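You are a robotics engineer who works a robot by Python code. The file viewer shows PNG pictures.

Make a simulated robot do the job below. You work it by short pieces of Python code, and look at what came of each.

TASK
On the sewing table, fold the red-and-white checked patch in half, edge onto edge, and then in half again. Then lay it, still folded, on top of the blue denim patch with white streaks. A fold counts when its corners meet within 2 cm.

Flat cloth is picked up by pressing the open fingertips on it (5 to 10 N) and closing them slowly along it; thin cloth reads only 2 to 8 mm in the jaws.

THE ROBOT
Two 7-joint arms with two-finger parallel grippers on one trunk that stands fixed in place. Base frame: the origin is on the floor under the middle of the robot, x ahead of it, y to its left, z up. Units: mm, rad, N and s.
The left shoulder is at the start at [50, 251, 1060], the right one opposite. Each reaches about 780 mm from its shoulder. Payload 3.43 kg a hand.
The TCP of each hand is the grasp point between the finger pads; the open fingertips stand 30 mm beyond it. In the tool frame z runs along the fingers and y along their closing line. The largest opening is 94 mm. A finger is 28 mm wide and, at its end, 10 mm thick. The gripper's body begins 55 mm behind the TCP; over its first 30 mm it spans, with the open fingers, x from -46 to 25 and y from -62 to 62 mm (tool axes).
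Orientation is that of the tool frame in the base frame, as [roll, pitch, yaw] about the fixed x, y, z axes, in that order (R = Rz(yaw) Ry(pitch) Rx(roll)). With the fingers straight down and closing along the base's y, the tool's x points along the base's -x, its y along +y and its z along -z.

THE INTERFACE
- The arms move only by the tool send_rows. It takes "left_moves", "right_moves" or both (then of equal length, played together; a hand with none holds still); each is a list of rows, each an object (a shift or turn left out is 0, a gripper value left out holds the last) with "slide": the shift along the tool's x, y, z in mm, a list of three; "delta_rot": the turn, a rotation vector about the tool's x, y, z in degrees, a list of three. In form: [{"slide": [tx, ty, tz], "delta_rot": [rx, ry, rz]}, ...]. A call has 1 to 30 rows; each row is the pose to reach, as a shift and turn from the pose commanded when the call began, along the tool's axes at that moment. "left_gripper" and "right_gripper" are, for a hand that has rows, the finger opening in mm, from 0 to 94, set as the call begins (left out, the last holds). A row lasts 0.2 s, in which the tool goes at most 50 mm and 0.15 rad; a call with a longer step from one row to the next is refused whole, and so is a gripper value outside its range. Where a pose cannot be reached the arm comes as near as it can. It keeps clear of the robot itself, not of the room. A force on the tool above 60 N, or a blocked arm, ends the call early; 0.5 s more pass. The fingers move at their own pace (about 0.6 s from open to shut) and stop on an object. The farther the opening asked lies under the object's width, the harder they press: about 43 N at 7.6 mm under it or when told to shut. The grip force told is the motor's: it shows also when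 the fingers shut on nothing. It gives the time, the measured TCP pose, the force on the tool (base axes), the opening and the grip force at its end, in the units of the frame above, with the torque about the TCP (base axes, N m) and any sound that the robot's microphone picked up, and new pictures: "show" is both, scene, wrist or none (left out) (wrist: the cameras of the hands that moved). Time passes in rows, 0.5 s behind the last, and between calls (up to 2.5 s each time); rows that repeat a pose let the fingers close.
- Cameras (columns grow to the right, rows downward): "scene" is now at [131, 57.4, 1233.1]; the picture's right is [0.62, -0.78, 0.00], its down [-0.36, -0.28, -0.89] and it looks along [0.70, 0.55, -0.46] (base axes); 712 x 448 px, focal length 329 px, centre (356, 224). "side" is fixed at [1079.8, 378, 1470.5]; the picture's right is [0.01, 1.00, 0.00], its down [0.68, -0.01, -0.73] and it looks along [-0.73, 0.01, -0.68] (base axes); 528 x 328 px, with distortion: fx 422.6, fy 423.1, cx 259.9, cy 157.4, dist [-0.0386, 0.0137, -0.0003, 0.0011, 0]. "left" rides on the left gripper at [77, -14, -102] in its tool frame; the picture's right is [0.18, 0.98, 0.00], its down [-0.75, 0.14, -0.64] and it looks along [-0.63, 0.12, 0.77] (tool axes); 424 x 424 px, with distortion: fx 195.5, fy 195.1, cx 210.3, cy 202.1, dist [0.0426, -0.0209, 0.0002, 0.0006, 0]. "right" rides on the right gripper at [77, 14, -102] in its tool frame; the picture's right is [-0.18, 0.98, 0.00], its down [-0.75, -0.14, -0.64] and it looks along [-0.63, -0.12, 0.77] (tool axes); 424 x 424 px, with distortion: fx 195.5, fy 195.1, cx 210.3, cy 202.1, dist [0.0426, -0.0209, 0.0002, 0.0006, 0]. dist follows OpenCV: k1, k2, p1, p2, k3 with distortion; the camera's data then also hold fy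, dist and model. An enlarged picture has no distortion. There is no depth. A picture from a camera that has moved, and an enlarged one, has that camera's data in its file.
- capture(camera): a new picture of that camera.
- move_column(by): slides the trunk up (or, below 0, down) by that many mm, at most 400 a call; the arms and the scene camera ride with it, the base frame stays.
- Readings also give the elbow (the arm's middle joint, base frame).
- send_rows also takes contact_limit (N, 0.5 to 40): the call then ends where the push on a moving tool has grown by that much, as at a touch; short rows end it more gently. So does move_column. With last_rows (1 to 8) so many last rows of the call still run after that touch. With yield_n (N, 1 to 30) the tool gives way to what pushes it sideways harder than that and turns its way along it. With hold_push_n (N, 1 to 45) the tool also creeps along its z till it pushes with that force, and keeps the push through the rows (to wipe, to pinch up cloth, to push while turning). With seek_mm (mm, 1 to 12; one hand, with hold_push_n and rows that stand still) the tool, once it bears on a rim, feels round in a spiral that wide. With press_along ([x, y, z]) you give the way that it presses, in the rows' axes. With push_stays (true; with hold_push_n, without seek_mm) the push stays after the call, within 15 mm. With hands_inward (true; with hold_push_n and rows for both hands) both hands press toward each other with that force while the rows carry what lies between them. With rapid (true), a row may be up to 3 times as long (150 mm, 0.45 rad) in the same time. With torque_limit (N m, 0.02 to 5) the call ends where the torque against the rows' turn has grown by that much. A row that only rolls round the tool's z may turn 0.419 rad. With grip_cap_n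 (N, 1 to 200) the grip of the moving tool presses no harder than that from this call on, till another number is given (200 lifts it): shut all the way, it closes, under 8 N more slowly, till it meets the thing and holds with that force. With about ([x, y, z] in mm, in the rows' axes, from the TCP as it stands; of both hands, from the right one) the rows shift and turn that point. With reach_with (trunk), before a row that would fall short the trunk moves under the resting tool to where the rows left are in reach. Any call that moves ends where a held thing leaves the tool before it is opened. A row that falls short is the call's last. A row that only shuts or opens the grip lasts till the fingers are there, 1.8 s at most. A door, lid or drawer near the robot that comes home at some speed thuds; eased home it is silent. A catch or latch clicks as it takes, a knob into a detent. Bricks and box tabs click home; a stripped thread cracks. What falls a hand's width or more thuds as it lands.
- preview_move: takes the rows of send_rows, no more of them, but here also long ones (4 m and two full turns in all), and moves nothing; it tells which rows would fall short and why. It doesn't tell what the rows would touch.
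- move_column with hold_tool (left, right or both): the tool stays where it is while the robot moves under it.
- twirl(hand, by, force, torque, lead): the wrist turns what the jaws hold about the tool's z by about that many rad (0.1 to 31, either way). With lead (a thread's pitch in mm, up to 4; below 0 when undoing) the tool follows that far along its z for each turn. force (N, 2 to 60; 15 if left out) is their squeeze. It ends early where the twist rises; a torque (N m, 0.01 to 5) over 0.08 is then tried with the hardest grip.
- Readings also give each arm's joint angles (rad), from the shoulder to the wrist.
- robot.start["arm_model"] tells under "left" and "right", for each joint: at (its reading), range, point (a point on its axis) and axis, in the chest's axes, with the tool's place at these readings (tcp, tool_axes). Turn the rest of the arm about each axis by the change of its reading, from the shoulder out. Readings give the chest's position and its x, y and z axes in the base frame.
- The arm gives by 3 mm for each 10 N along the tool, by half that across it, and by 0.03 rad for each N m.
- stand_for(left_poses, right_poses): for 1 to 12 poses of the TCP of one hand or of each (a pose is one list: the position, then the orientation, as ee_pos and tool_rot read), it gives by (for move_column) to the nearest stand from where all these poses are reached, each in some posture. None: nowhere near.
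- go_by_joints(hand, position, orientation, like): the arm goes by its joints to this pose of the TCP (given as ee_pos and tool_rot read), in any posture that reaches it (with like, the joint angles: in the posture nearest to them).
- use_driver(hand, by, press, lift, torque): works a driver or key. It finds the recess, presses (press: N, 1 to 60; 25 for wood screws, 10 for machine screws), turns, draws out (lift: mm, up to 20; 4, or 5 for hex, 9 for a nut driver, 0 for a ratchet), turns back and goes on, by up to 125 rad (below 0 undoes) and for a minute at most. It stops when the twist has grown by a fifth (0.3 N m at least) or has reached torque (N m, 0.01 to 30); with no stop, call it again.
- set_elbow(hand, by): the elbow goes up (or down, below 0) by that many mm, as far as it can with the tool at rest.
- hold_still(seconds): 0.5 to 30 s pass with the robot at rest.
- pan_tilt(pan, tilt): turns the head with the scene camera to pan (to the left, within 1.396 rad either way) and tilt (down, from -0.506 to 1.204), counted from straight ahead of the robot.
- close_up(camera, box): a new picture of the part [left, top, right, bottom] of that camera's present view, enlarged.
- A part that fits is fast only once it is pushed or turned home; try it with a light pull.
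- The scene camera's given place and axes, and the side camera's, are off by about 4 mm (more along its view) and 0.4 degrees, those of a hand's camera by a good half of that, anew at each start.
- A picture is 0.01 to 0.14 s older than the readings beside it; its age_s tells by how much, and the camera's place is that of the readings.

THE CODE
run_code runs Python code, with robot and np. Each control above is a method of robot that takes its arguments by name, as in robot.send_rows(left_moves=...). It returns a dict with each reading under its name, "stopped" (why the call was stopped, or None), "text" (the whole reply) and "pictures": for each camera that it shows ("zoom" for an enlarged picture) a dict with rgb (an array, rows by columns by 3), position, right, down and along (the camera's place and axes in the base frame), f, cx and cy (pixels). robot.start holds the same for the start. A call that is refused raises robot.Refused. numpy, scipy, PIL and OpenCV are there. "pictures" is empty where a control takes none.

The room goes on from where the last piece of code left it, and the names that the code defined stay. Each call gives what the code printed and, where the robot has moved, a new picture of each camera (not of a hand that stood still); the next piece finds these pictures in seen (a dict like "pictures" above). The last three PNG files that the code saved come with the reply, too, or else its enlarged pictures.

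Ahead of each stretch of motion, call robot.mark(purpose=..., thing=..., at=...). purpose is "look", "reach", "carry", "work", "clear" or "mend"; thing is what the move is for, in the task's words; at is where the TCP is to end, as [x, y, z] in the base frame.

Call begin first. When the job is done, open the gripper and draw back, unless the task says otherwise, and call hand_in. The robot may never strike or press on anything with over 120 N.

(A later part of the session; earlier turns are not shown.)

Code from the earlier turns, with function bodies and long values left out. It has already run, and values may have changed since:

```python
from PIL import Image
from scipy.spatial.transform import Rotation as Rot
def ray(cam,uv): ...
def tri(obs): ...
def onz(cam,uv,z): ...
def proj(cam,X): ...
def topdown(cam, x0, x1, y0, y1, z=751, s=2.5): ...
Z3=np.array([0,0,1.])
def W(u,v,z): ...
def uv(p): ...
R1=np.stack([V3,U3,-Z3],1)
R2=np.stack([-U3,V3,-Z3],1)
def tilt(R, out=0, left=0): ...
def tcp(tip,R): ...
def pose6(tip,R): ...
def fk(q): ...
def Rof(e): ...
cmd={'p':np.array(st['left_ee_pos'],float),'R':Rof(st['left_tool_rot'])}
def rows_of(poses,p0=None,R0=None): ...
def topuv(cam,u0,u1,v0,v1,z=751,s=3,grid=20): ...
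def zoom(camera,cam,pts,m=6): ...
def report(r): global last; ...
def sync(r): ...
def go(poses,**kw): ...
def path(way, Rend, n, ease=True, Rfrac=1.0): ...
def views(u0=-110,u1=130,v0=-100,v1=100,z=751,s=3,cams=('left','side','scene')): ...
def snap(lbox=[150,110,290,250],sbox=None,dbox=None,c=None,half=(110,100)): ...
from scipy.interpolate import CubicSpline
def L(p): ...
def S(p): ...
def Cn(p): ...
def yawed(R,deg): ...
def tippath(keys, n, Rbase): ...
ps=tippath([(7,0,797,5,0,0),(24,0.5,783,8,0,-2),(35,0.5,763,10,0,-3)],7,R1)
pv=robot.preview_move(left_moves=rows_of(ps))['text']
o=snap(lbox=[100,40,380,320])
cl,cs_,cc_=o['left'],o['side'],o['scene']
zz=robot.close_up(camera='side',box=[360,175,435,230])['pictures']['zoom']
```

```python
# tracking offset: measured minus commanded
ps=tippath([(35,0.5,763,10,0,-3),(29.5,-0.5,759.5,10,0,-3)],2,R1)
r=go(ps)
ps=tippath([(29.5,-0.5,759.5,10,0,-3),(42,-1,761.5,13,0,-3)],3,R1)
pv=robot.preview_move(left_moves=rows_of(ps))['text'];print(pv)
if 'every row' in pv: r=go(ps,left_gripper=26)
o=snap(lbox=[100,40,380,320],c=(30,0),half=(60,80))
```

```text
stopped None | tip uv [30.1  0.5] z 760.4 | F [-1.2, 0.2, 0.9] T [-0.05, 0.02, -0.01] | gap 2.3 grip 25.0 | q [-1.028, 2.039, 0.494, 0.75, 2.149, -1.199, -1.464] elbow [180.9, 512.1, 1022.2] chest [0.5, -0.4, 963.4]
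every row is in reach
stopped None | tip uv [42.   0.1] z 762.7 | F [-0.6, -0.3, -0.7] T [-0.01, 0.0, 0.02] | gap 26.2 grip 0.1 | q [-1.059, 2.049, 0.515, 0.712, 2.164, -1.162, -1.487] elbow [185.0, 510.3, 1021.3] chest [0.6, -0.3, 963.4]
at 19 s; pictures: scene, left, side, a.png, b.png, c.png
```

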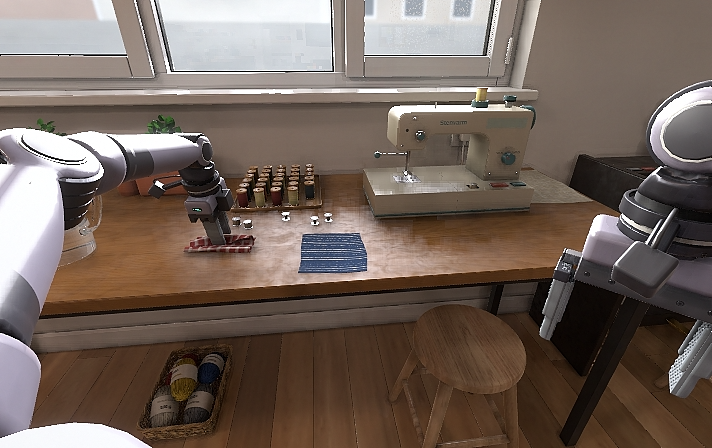

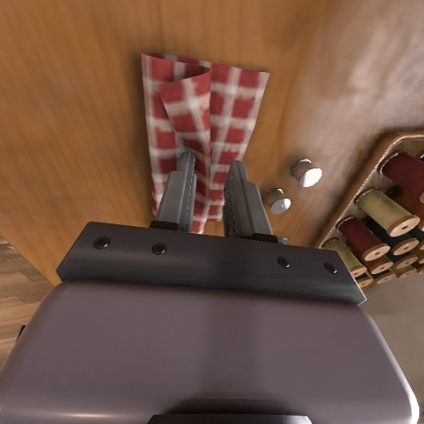

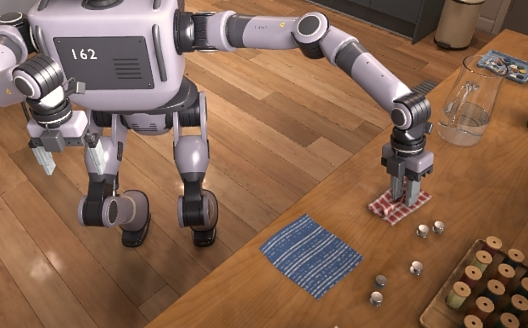

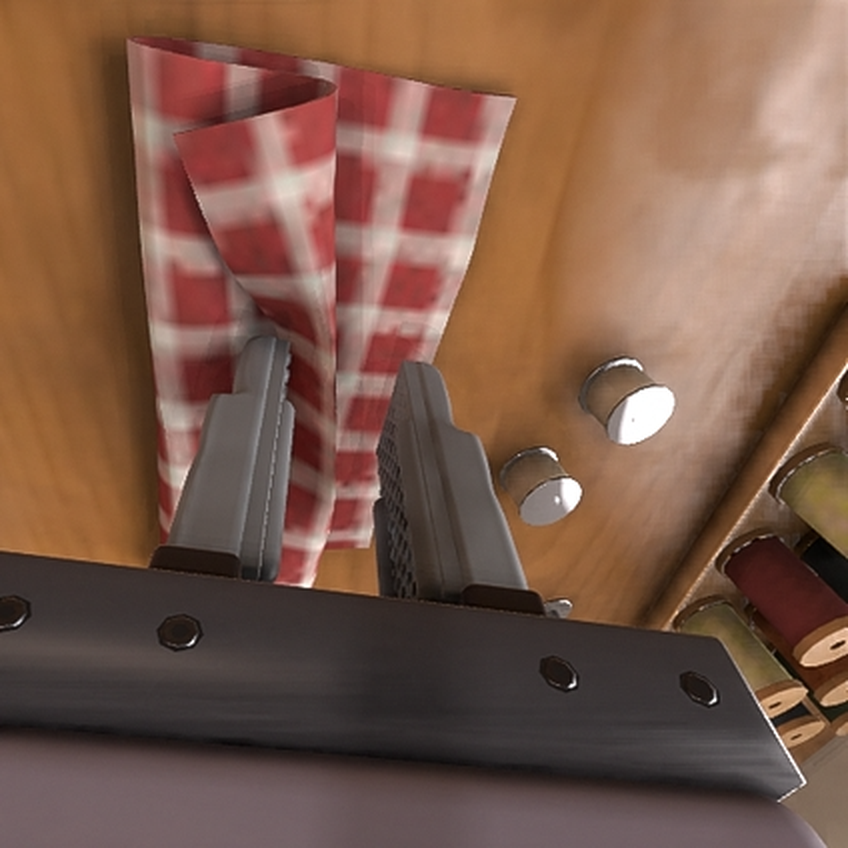

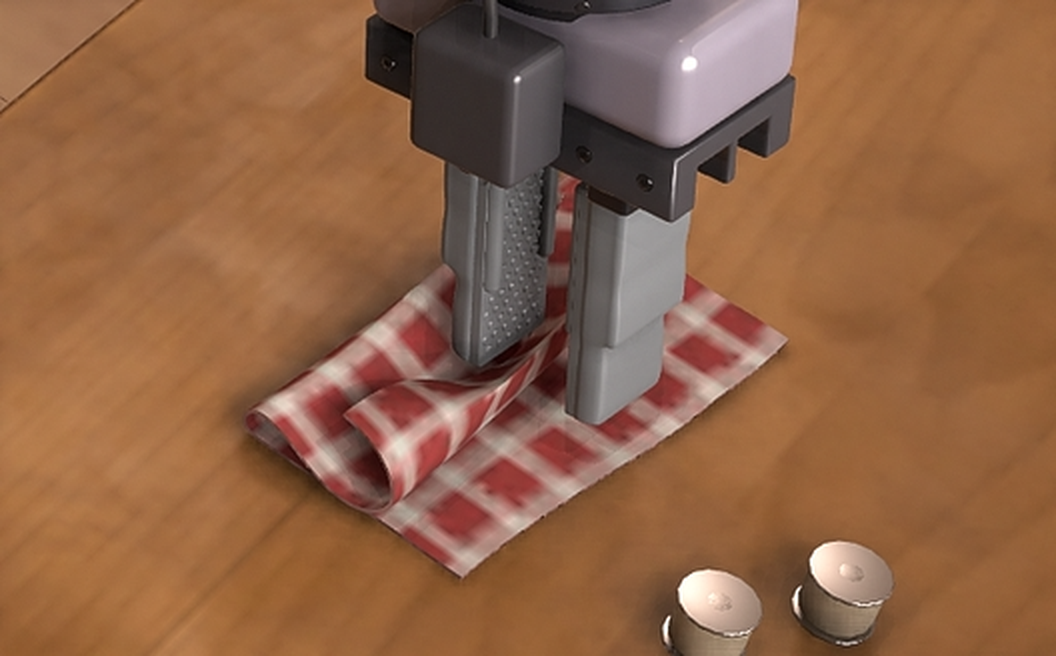

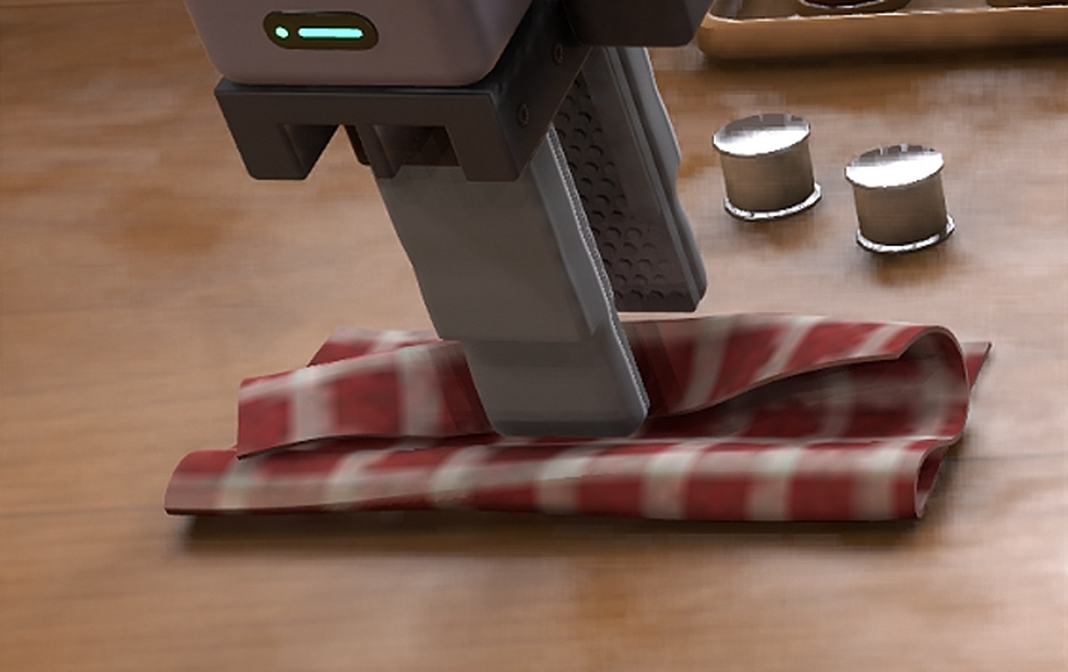

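```python
ps=tippath([(42,-1,761.5,13,0,-3),(55,0,761,16.5,0,-3),(68,1,762,20,0,-3),(76,2,768,22,0,-3),(77,3,790,23,0,-3)],12,R1)
pv=robot.preview_move(left_moves=rows_of(ps))['text'];print(pv)
if 'every row' in pv: r=go(ps)
o=snap(lbox=[40,20,320,300],c=(30,0),half=(60,80))
```

```text
every row is in reach
stopped None | tip uv [77.3  5.3] z 789.9 | F [-0.5, 0.1, -0.8] T [-0.02, 0.0, 0.02] | gap 26.2 grip 0.1 | q [-1.007, 2.032, 0.524, 0.721, 2.105, -1.025, -1.48] elbow [177.7, 512.2, 1024.7] chest [0.7, -0.3, 963.4]
at 22 s; pictures: scene, left, side, a.png, b.png, c.png
```

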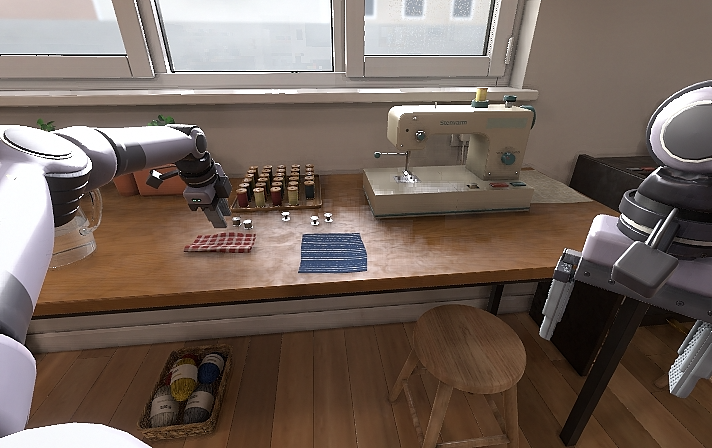

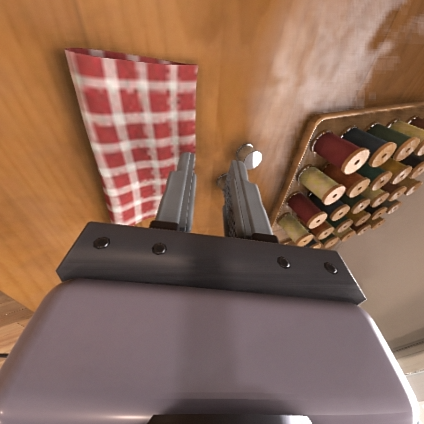

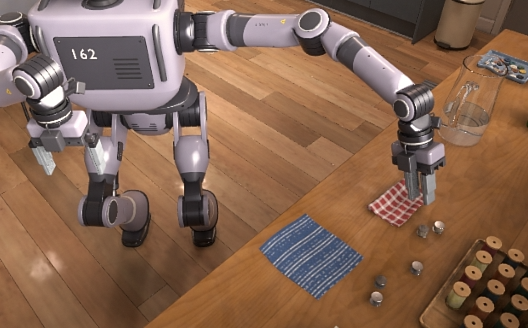

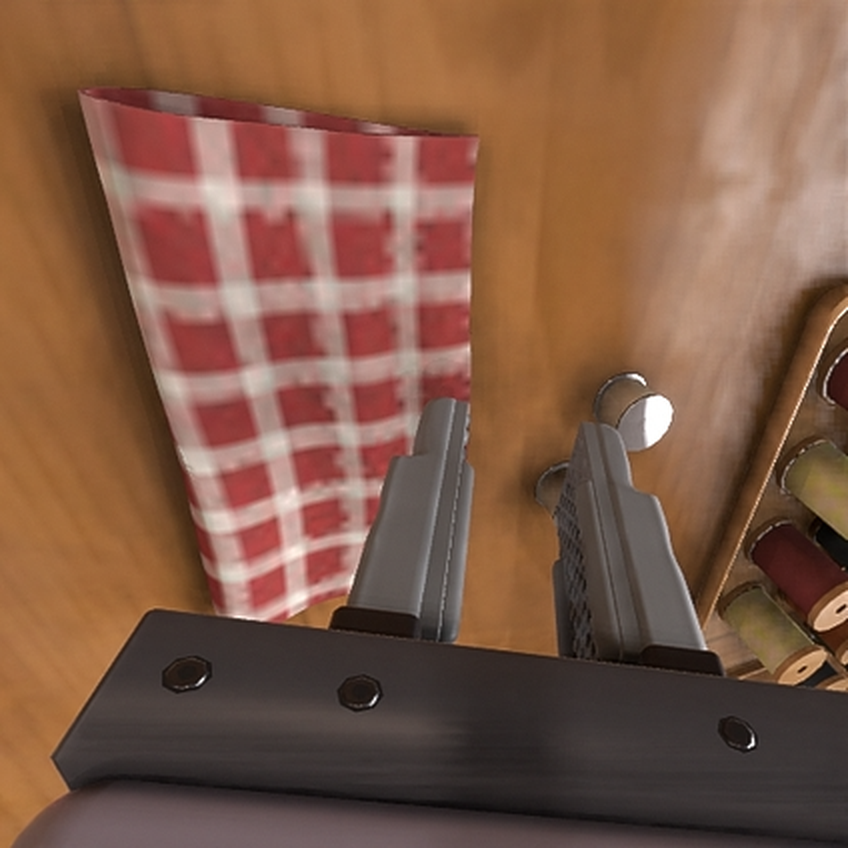

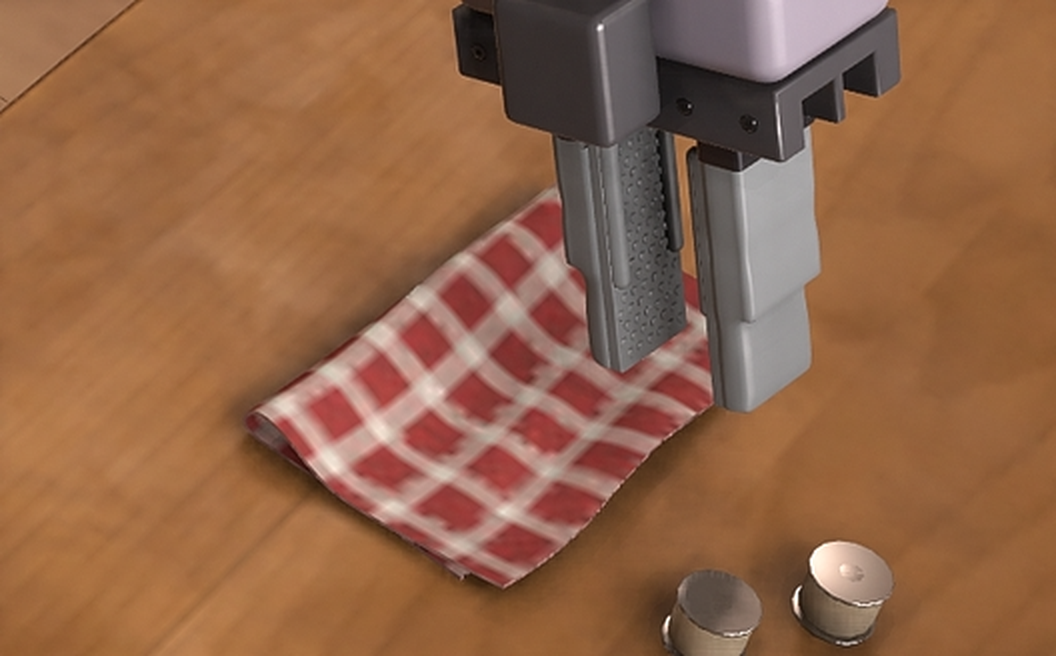

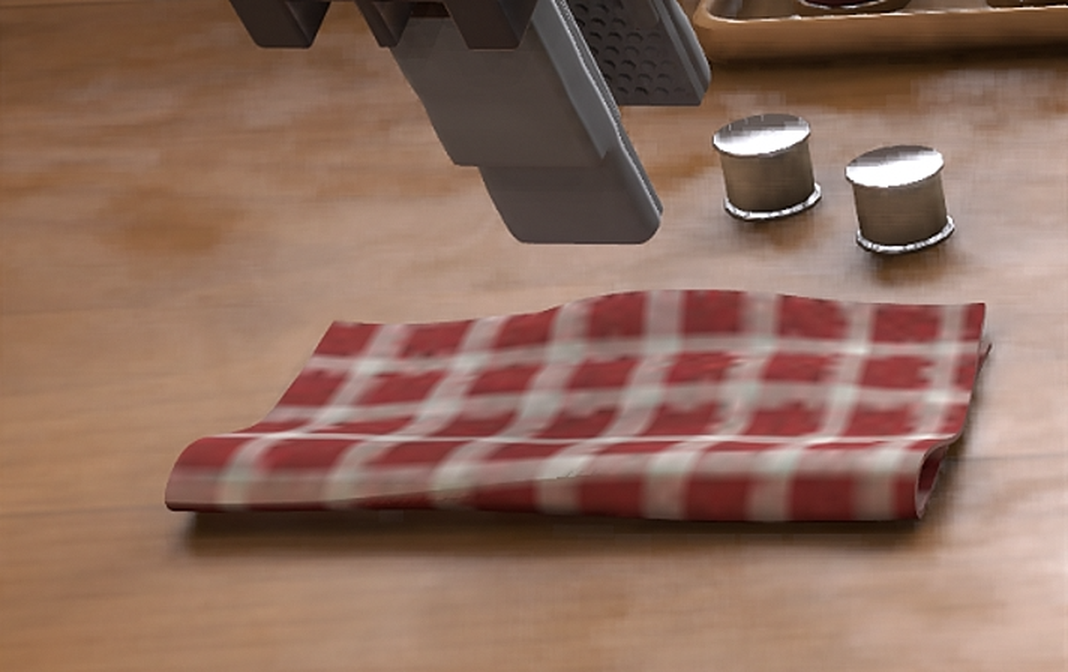

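```python
zs=views(u0=-30,u1=110,z=752,s=3)
cl,cs_,cc_=o['left'],o['side'],o['scene']
for n,ob in {'A':[L((479,137)),Cn((333,320))],'B':[S((504,588)),Cn((986,303))],'C':[S((462,580)),Cn((991,344))],'creaseR':[S((246,420)),Cn((919,485))],'creaseL':[L((79,92)),Cn((165,492))]}.items():
    X,e=tri(ob);print(n,uv(X),X[2].round(1),e)
zz=robot.close_up(camera='left',box=[150,35,230,115])['pictures']['zoom']
Image.fromarray(zz['rgb']).resize((848,848),Image.LANCZOS).save('b.png')
```

```text
A [70.4 67.3] 757.2 [3.0, 3.0]
B [ 76.3 -64.5] 753.9 [0.6, 0.6]
C [ 66.2 -67.4] 749.7 [0.5, 0.5]
creaseR [ -2.6 -72.1] 756.8 [1.3, 1.3]
creaseL [-2.8 68.5] 759.6 [3.5, 3.5]
at 22 s; pictures: a.png, b.png
```

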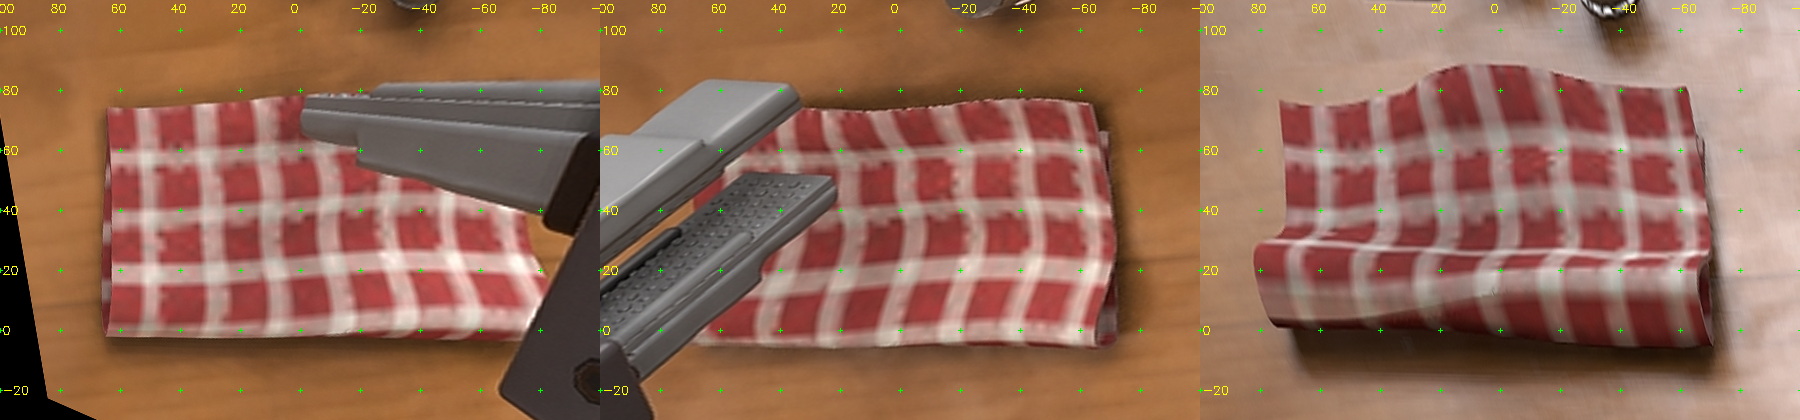

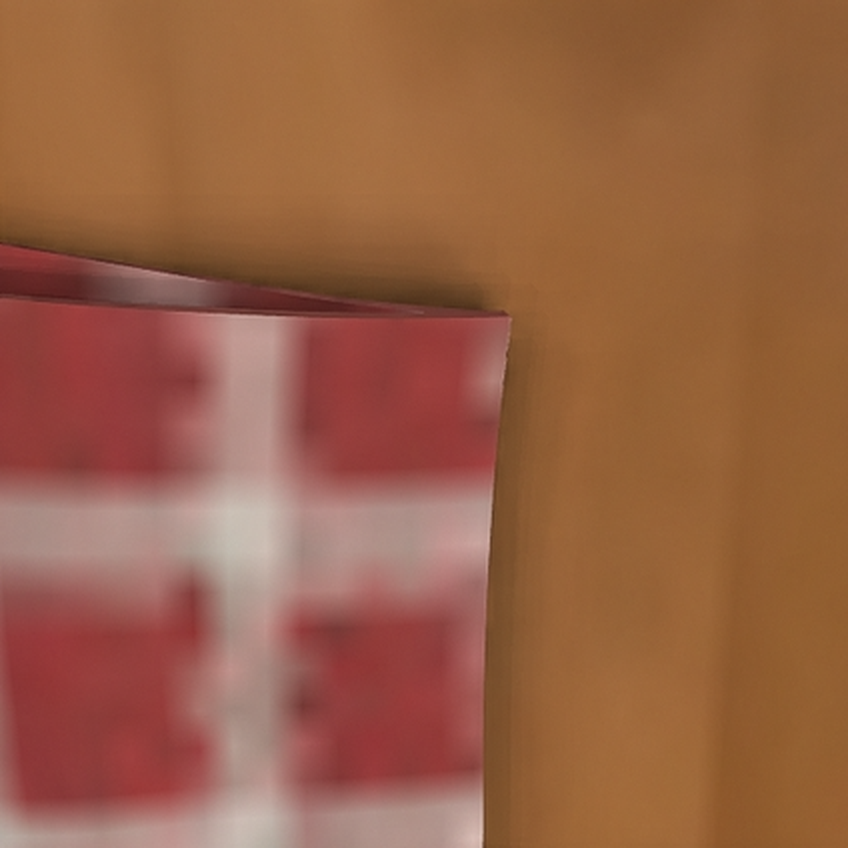

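```python
sync(last)
Rg2=tilt(R2,11.5)
robot.mark(purpose='reach',thing='left end of the folded checked patch',at=[float(x) for x in tcp(W(28,47,755),Rg2)])
hover=tcp(W(25,47,782),Rg2)
ps=path([tcp(W(40,30,805),Rg2),hover],Rg2,15)
pv=robot.preview_move(left_moves=rows_of(ps+[(tcp(W(28,47,755),Rg2),Rg2)]))['text'];print(pv)
if 'every row' in pv:
    r=go(ps,left_gripper=32)
    zs=views(u0=-30,u1=110,z=752,s=3)
    zz=robot.close_up(camera='left',box=[110,60,310,260])['pictures']['zoom']
    Image.fromarray(zz['rgb']).resize((848,848),Image.LANCZOS).save('b.png')
```

```text
every row is in reach
stopped None | tip uv [23.7 46.1] z 780.9 | F [-1.0, 0.6, 0.6] T [0.02, -0.03, 0.01] | gap 32.2 grip 0.0 | q [-0.852, 1.998, 0.295, 0.754, 2.192, -1.197, 0.066] elbow [158.5, 521.3, 1035.5] chest [-0.5, 1.1, 965.2]
at 26 s; pictures: scene, left, side, a.png, b.png
```

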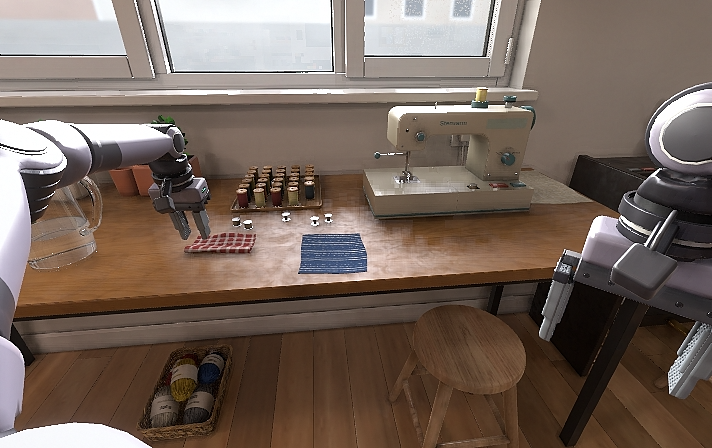

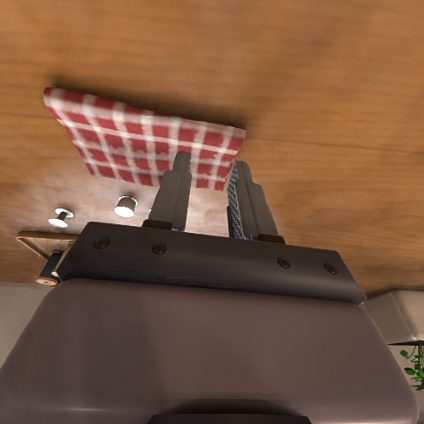

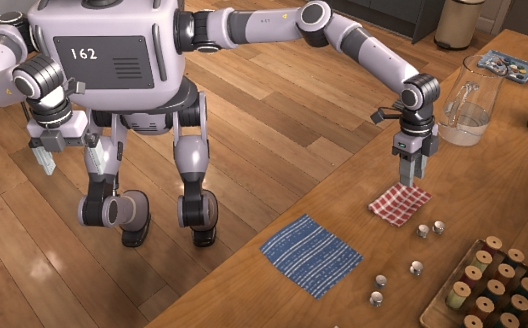

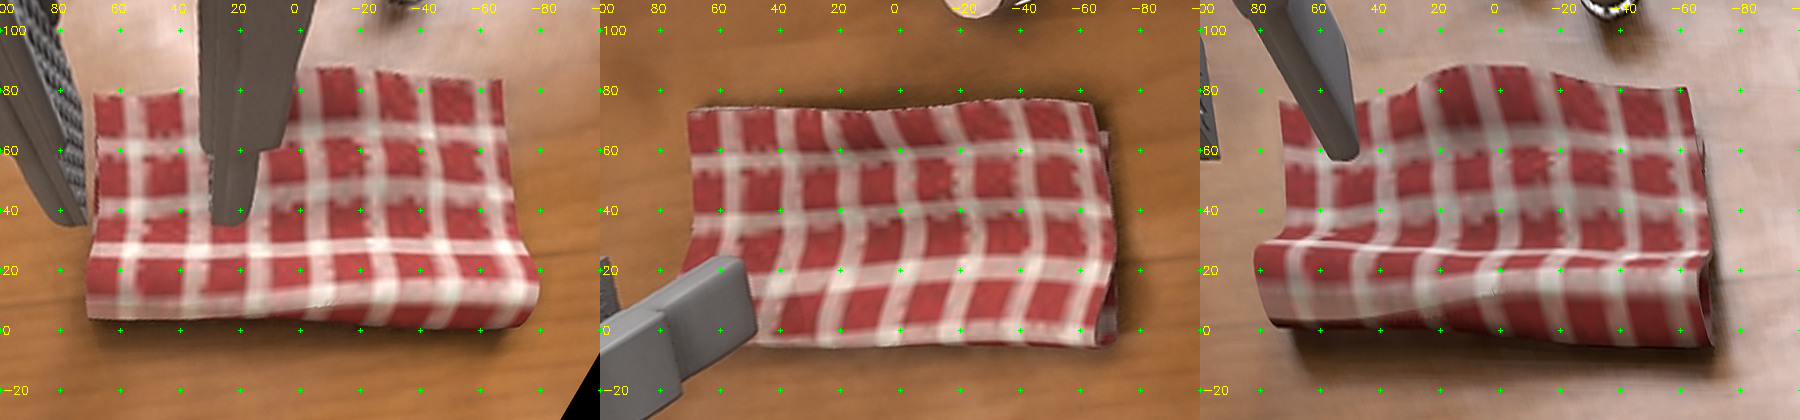

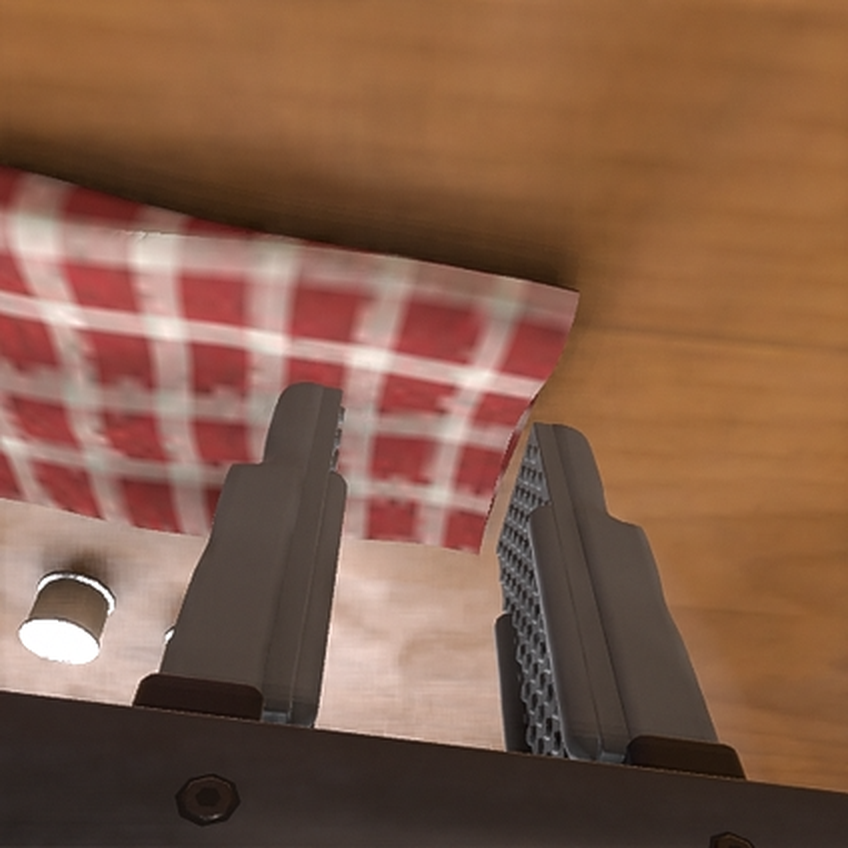

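```python
ps=[(tcp(W(u_,46.5,z),Rg2),Rg2) for u_,z in ((27,772),(28.5,764),(29,759),(29,756),(29,753),(29,750))]
r=go(ps,contact_limit=3)
r=go([(cmd['p'],cmd['R'])]*4,hold_push_n=8,push_stays=True)
o=snap(lbox=[110,60,310,260],c=(35,0),half=(60,80))
```

```text
stopped stopped in row 6 (left hand): the force on the tool changed by as much as was asked; the commanded pose now lies on the row's line, as far along as the tool got | tip uv [28.5 46.2] z 755.5 | F [0.8, 0.8, 1.2] T [0.02, 0.03, 0.0] | gap 32.2 grip 0.0 | q [-0.97, 2.002, 0.34, 0.723, 2.238, -1.145, 0.044] elbow [169.4, 518.7, 1023.4] chest [-0.6, 1.0, 965.1]
stopped None | tip uv [28.9 46. ] z 755.0 | F [-3.1, -0.7, 7.1] T [0.02, 0.17, 0.04] | gap 32.3 grip 0.2 | q [-0.986, 2.005, 0.347, 0.712, 2.246, -1.145, 0.038] elbow [171.8, 518.3, 1020.5] chest [-0.7, -0.8, 965.3]
at 29 s; pictures: scene, left, side, a.png, b.png, c.png
```

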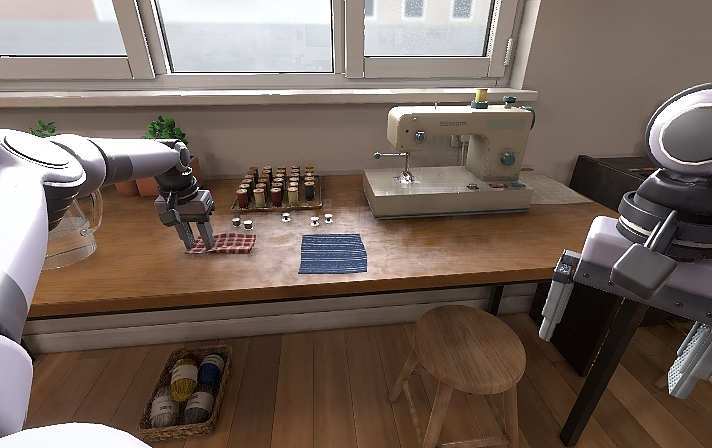

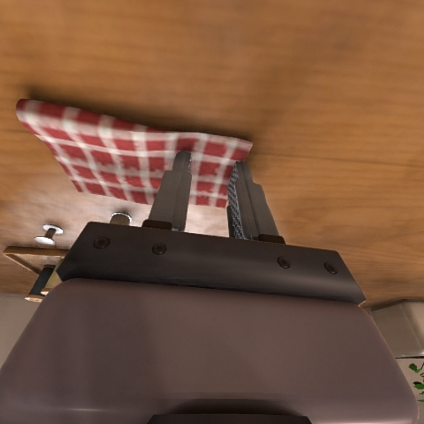

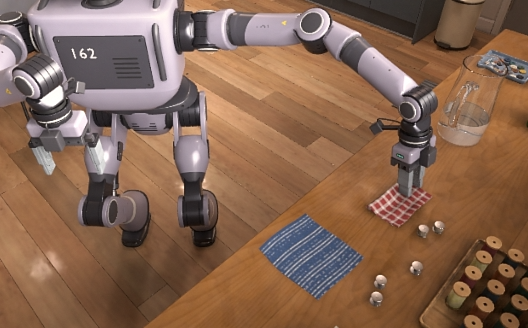

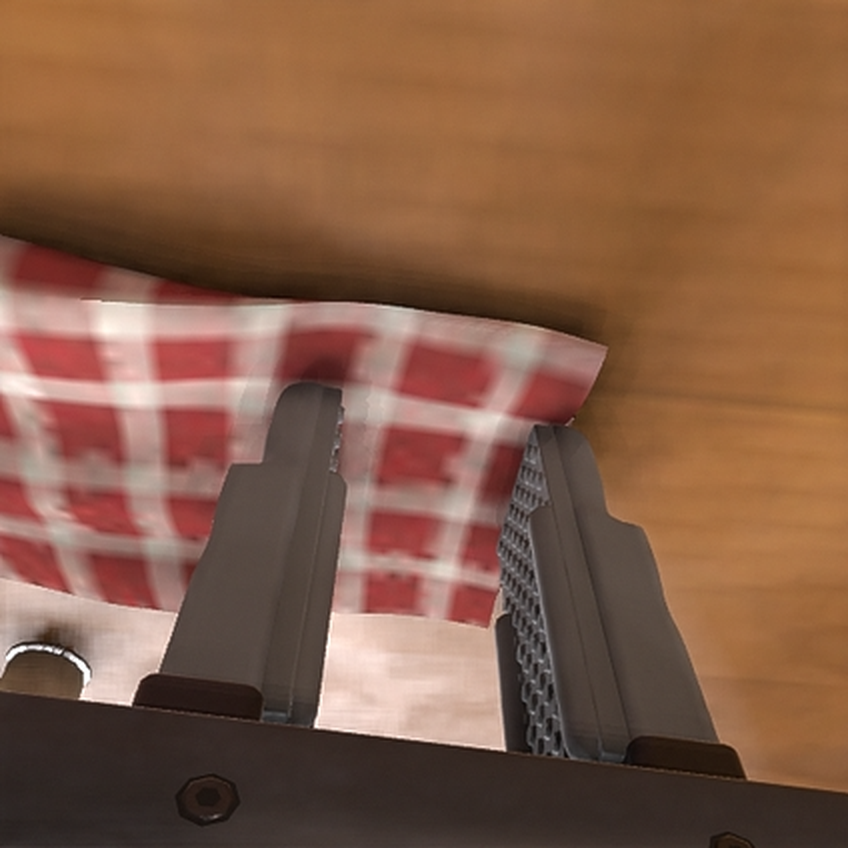

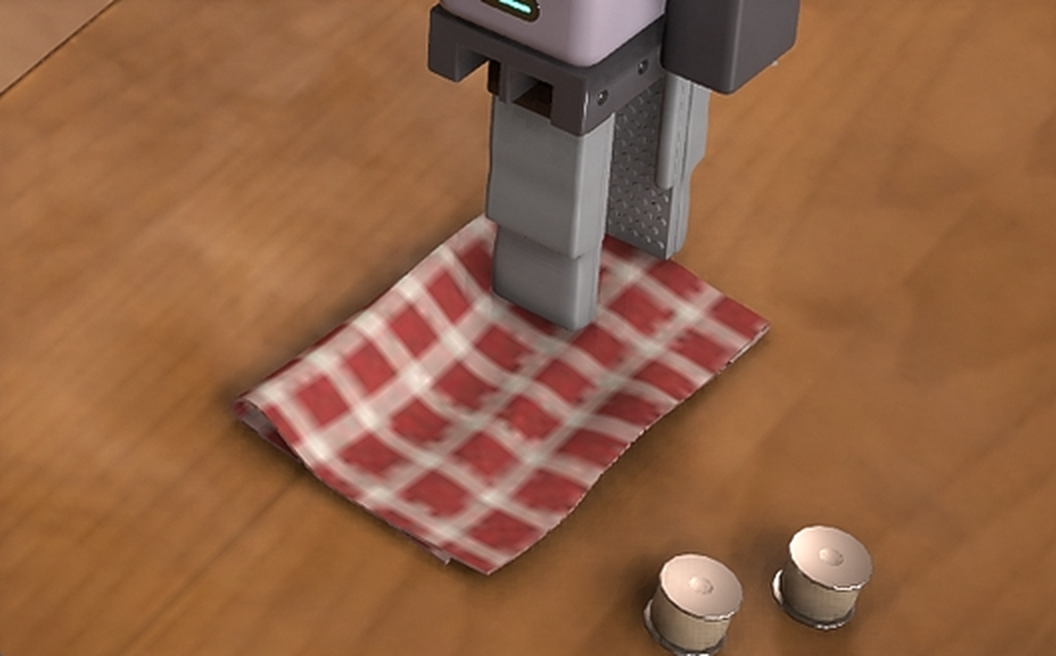

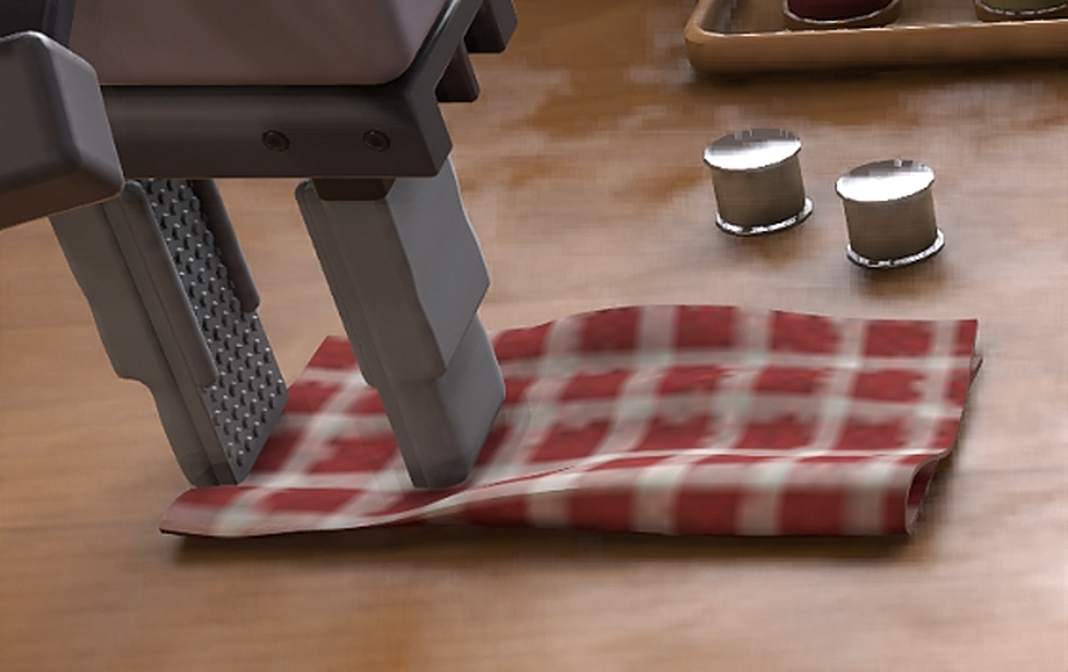

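```python
r=go([(cmd['p'],cmd['R'])]*8,hold_push_n=8,left_gripper=0,grip_cap_n=25)
o=snap(lbox=[110,60,310,260],c=(35,0),half=(60,80))
```

```text
stopped None | tip uv [29.3 46. ] z 755.7 | F [0.4, 0.1, 8.0] T [-0.05, 0.07, 0.01] | gap 6.3 grip 27.2 | q [-0.988, 2.005, 0.349, 0.712, 2.244, -1.143, 0.042] elbow [171.8, 518.3, 1020.5] chest [-0.7, -1.0, 965.3]
at 32 s; pictures: scene, left, side, a.png, b.png, c.png
```

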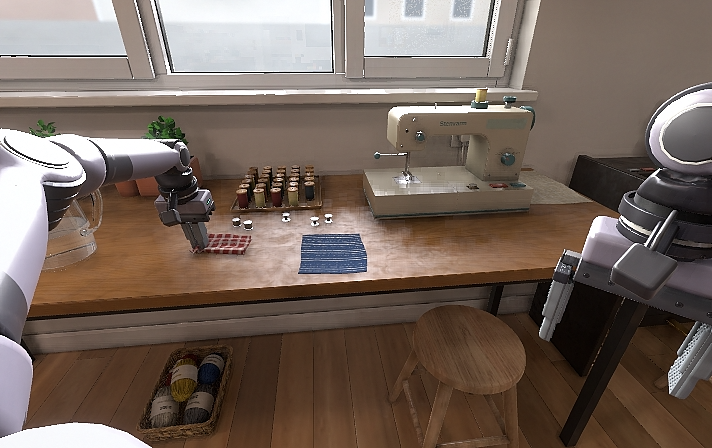

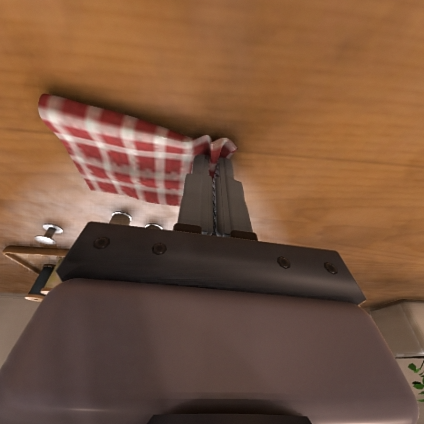

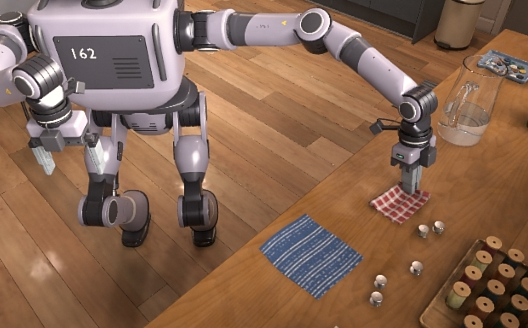

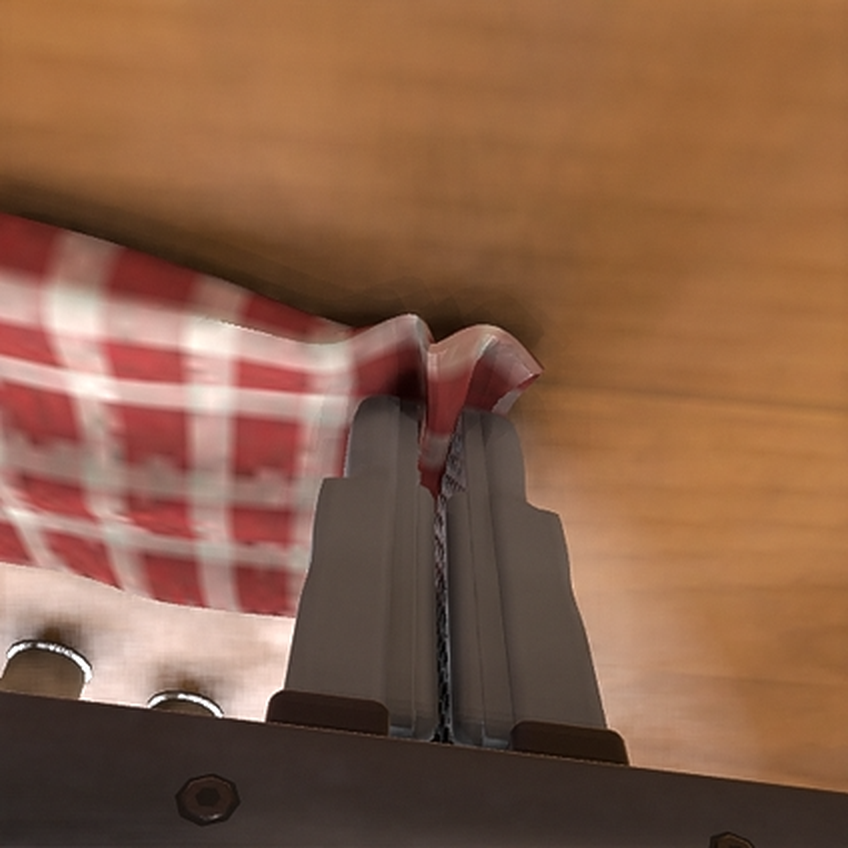

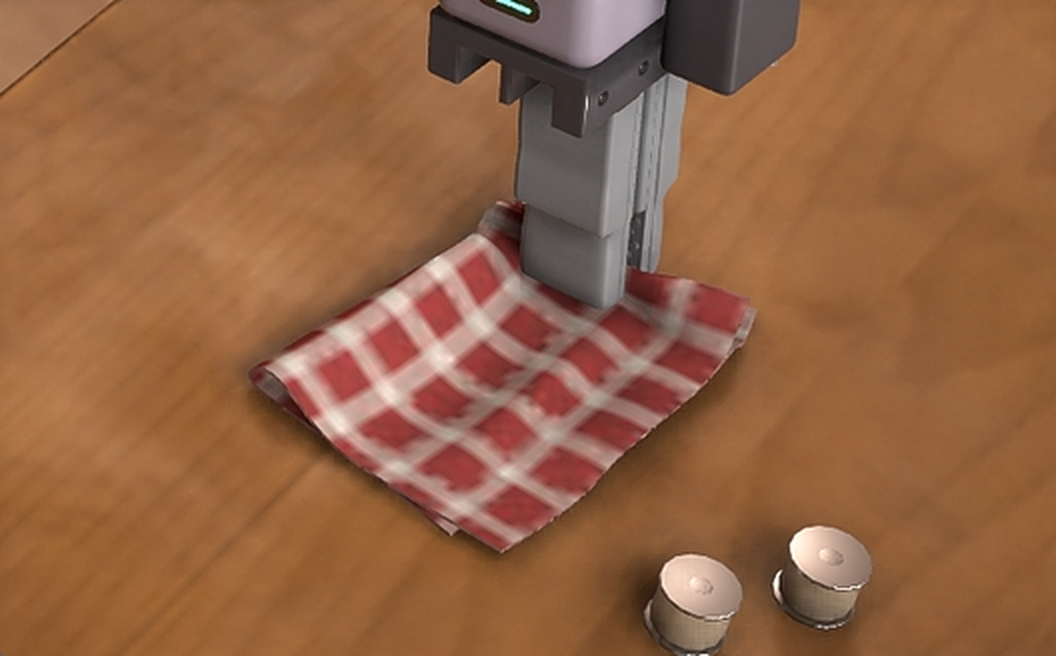

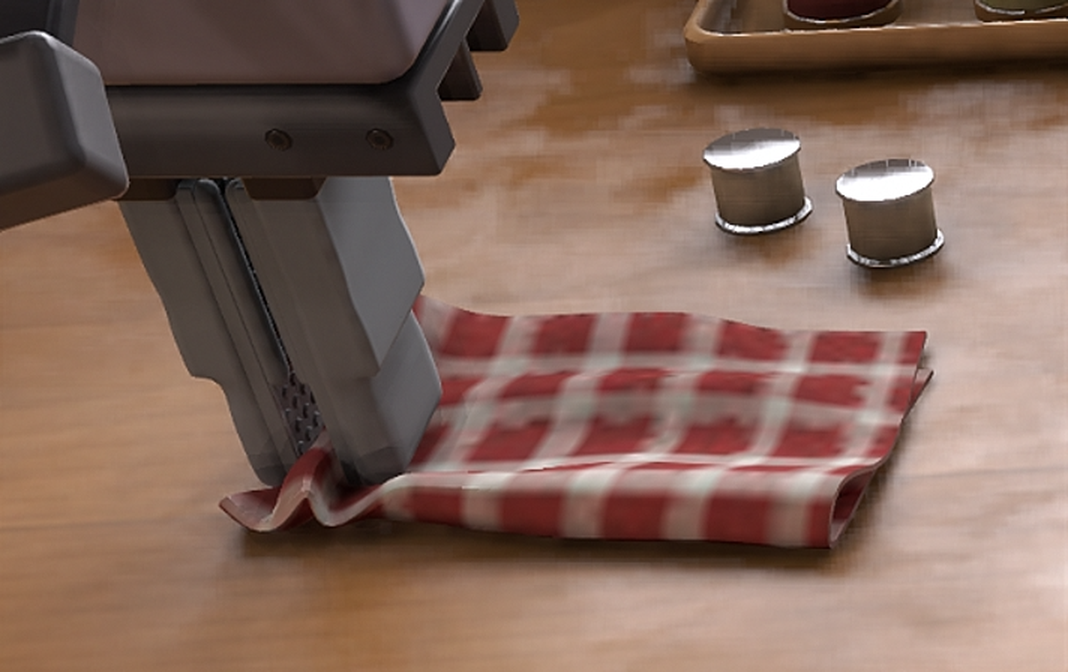

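```python
zs=views(u0=-30,u1=110,z=752,s=3)
cl,cs_,cc_=o['left'],o['side'],o['scene']
for n,ob in {'B':[S((502,552)),Cn((926,332))],'C':[S((453,535)),Cn((933,372))],'creaseR':[S((251,377)),Cn((833,517))],'creaseL':[L((543,372)),Cn((220,502))]}.items():
    X,e=tri(ob);print(n,uv(X),X[2].round(1),e)
zz=robot.close_up(camera='side',box=[385,170,445,215])['pictures']['zoom']
Image.fromarray(zz['rgb']).resize((1056,656),Image.LANCZOS).save('b.png')
```

```text
B [ 73.9 -54.3] 752.0 [0.7, 0.7]
C [ 61.3 -58.3] 749.7 [0.2, 0.2]
creaseR [ -6.9 -58.7] 755.8 [1.6, 1.6]
creaseL [ 4.2 61.7] 756.4 [2.3, 2.3]
at 32 s; pictures: a.png, b.png
```

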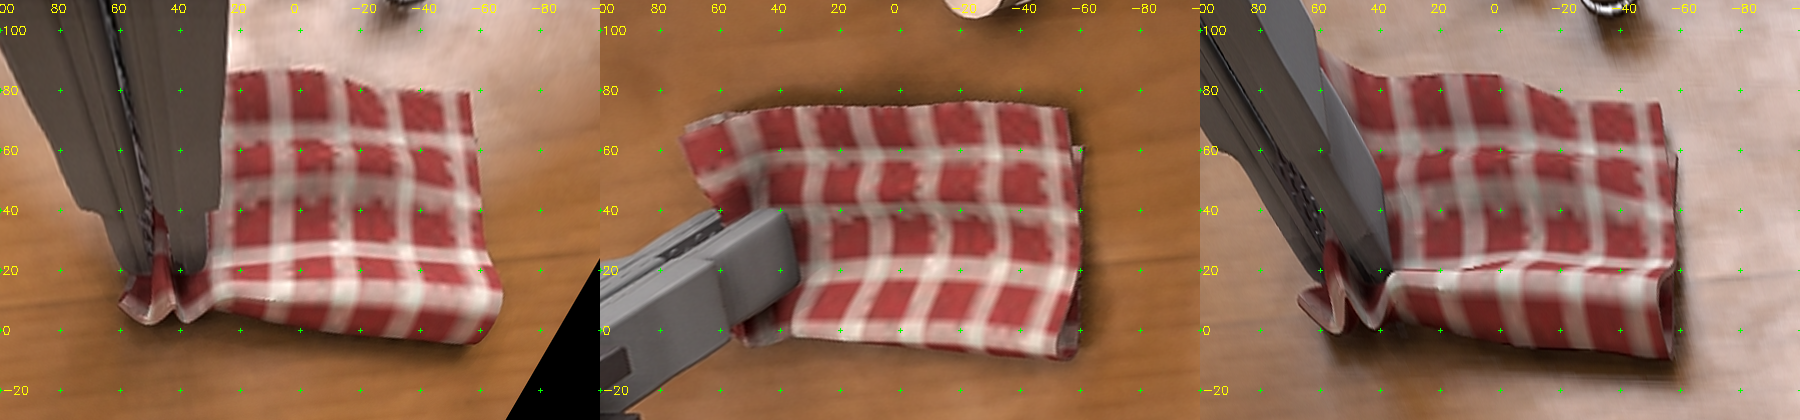

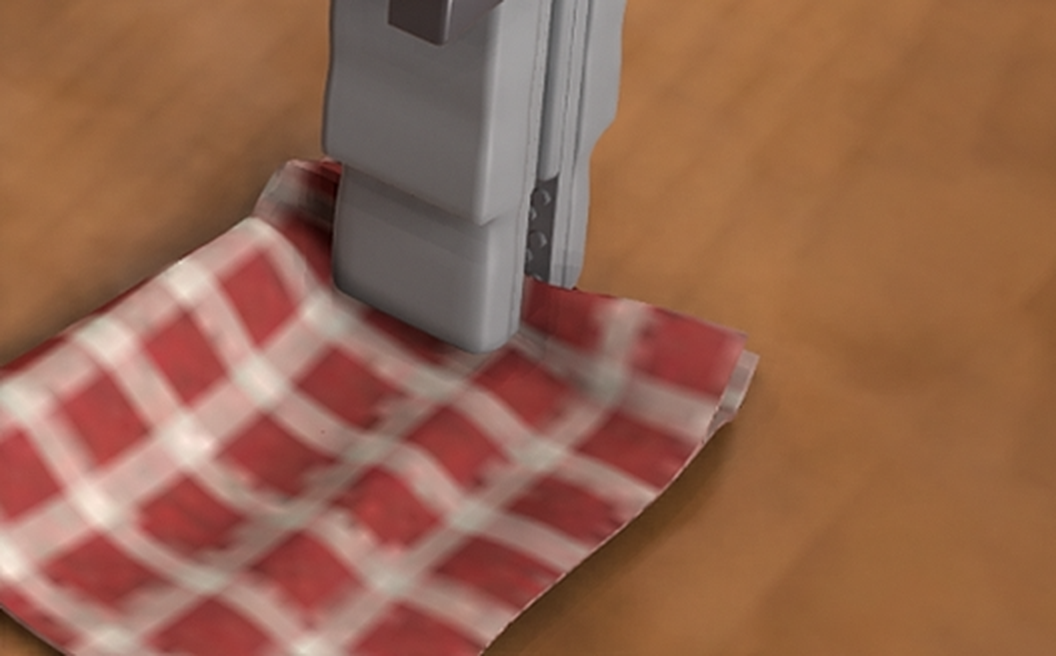

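```python
robot.mark(purpose='work',thing='red-and-white checked patch, second fold',at=[float(x) for x in tcp(W(24,-21,768),tilt(R2,11.5,40))])
sync(last);cmd['p']=cmd['p']+2.4*cmd['R'][:,2]   # the command lies deeper by the arm's give
ps=tippath([(29.3,46,754,11.5,0,0),(29,41,770,11.5,2,0),(28,29,785,11.5,8,-1),(27,13,793,11.5,16,-2),(26,-3,790,11.5,25,-3)],12,R2)
pv=robot.preview_move(left_moves=rows_of(ps))['text'];print(pv)
if 'every row' in pv: r=go(ps)
o=snap(lbox=[90,40,330,280],c=(35,0),half=(60,80))
```

```text
every row is in reach
stopped None | tip uv [25.5 -1.9] z 787.1 | F [-0.2, -0.1, -0.2] T [-0.03, -0.01, -0.05] | gap 3.2 grip 25.3 | q [-0.909, 2.272, 0.157, 0.96, 1.955, -1.162, 0.403] elbow [218.4, 472.3, 1072.1] chest [0.1, -1.1, 964.0]
at 35 s; pictures: scene, left, side, a.png, b.png, c.png
```

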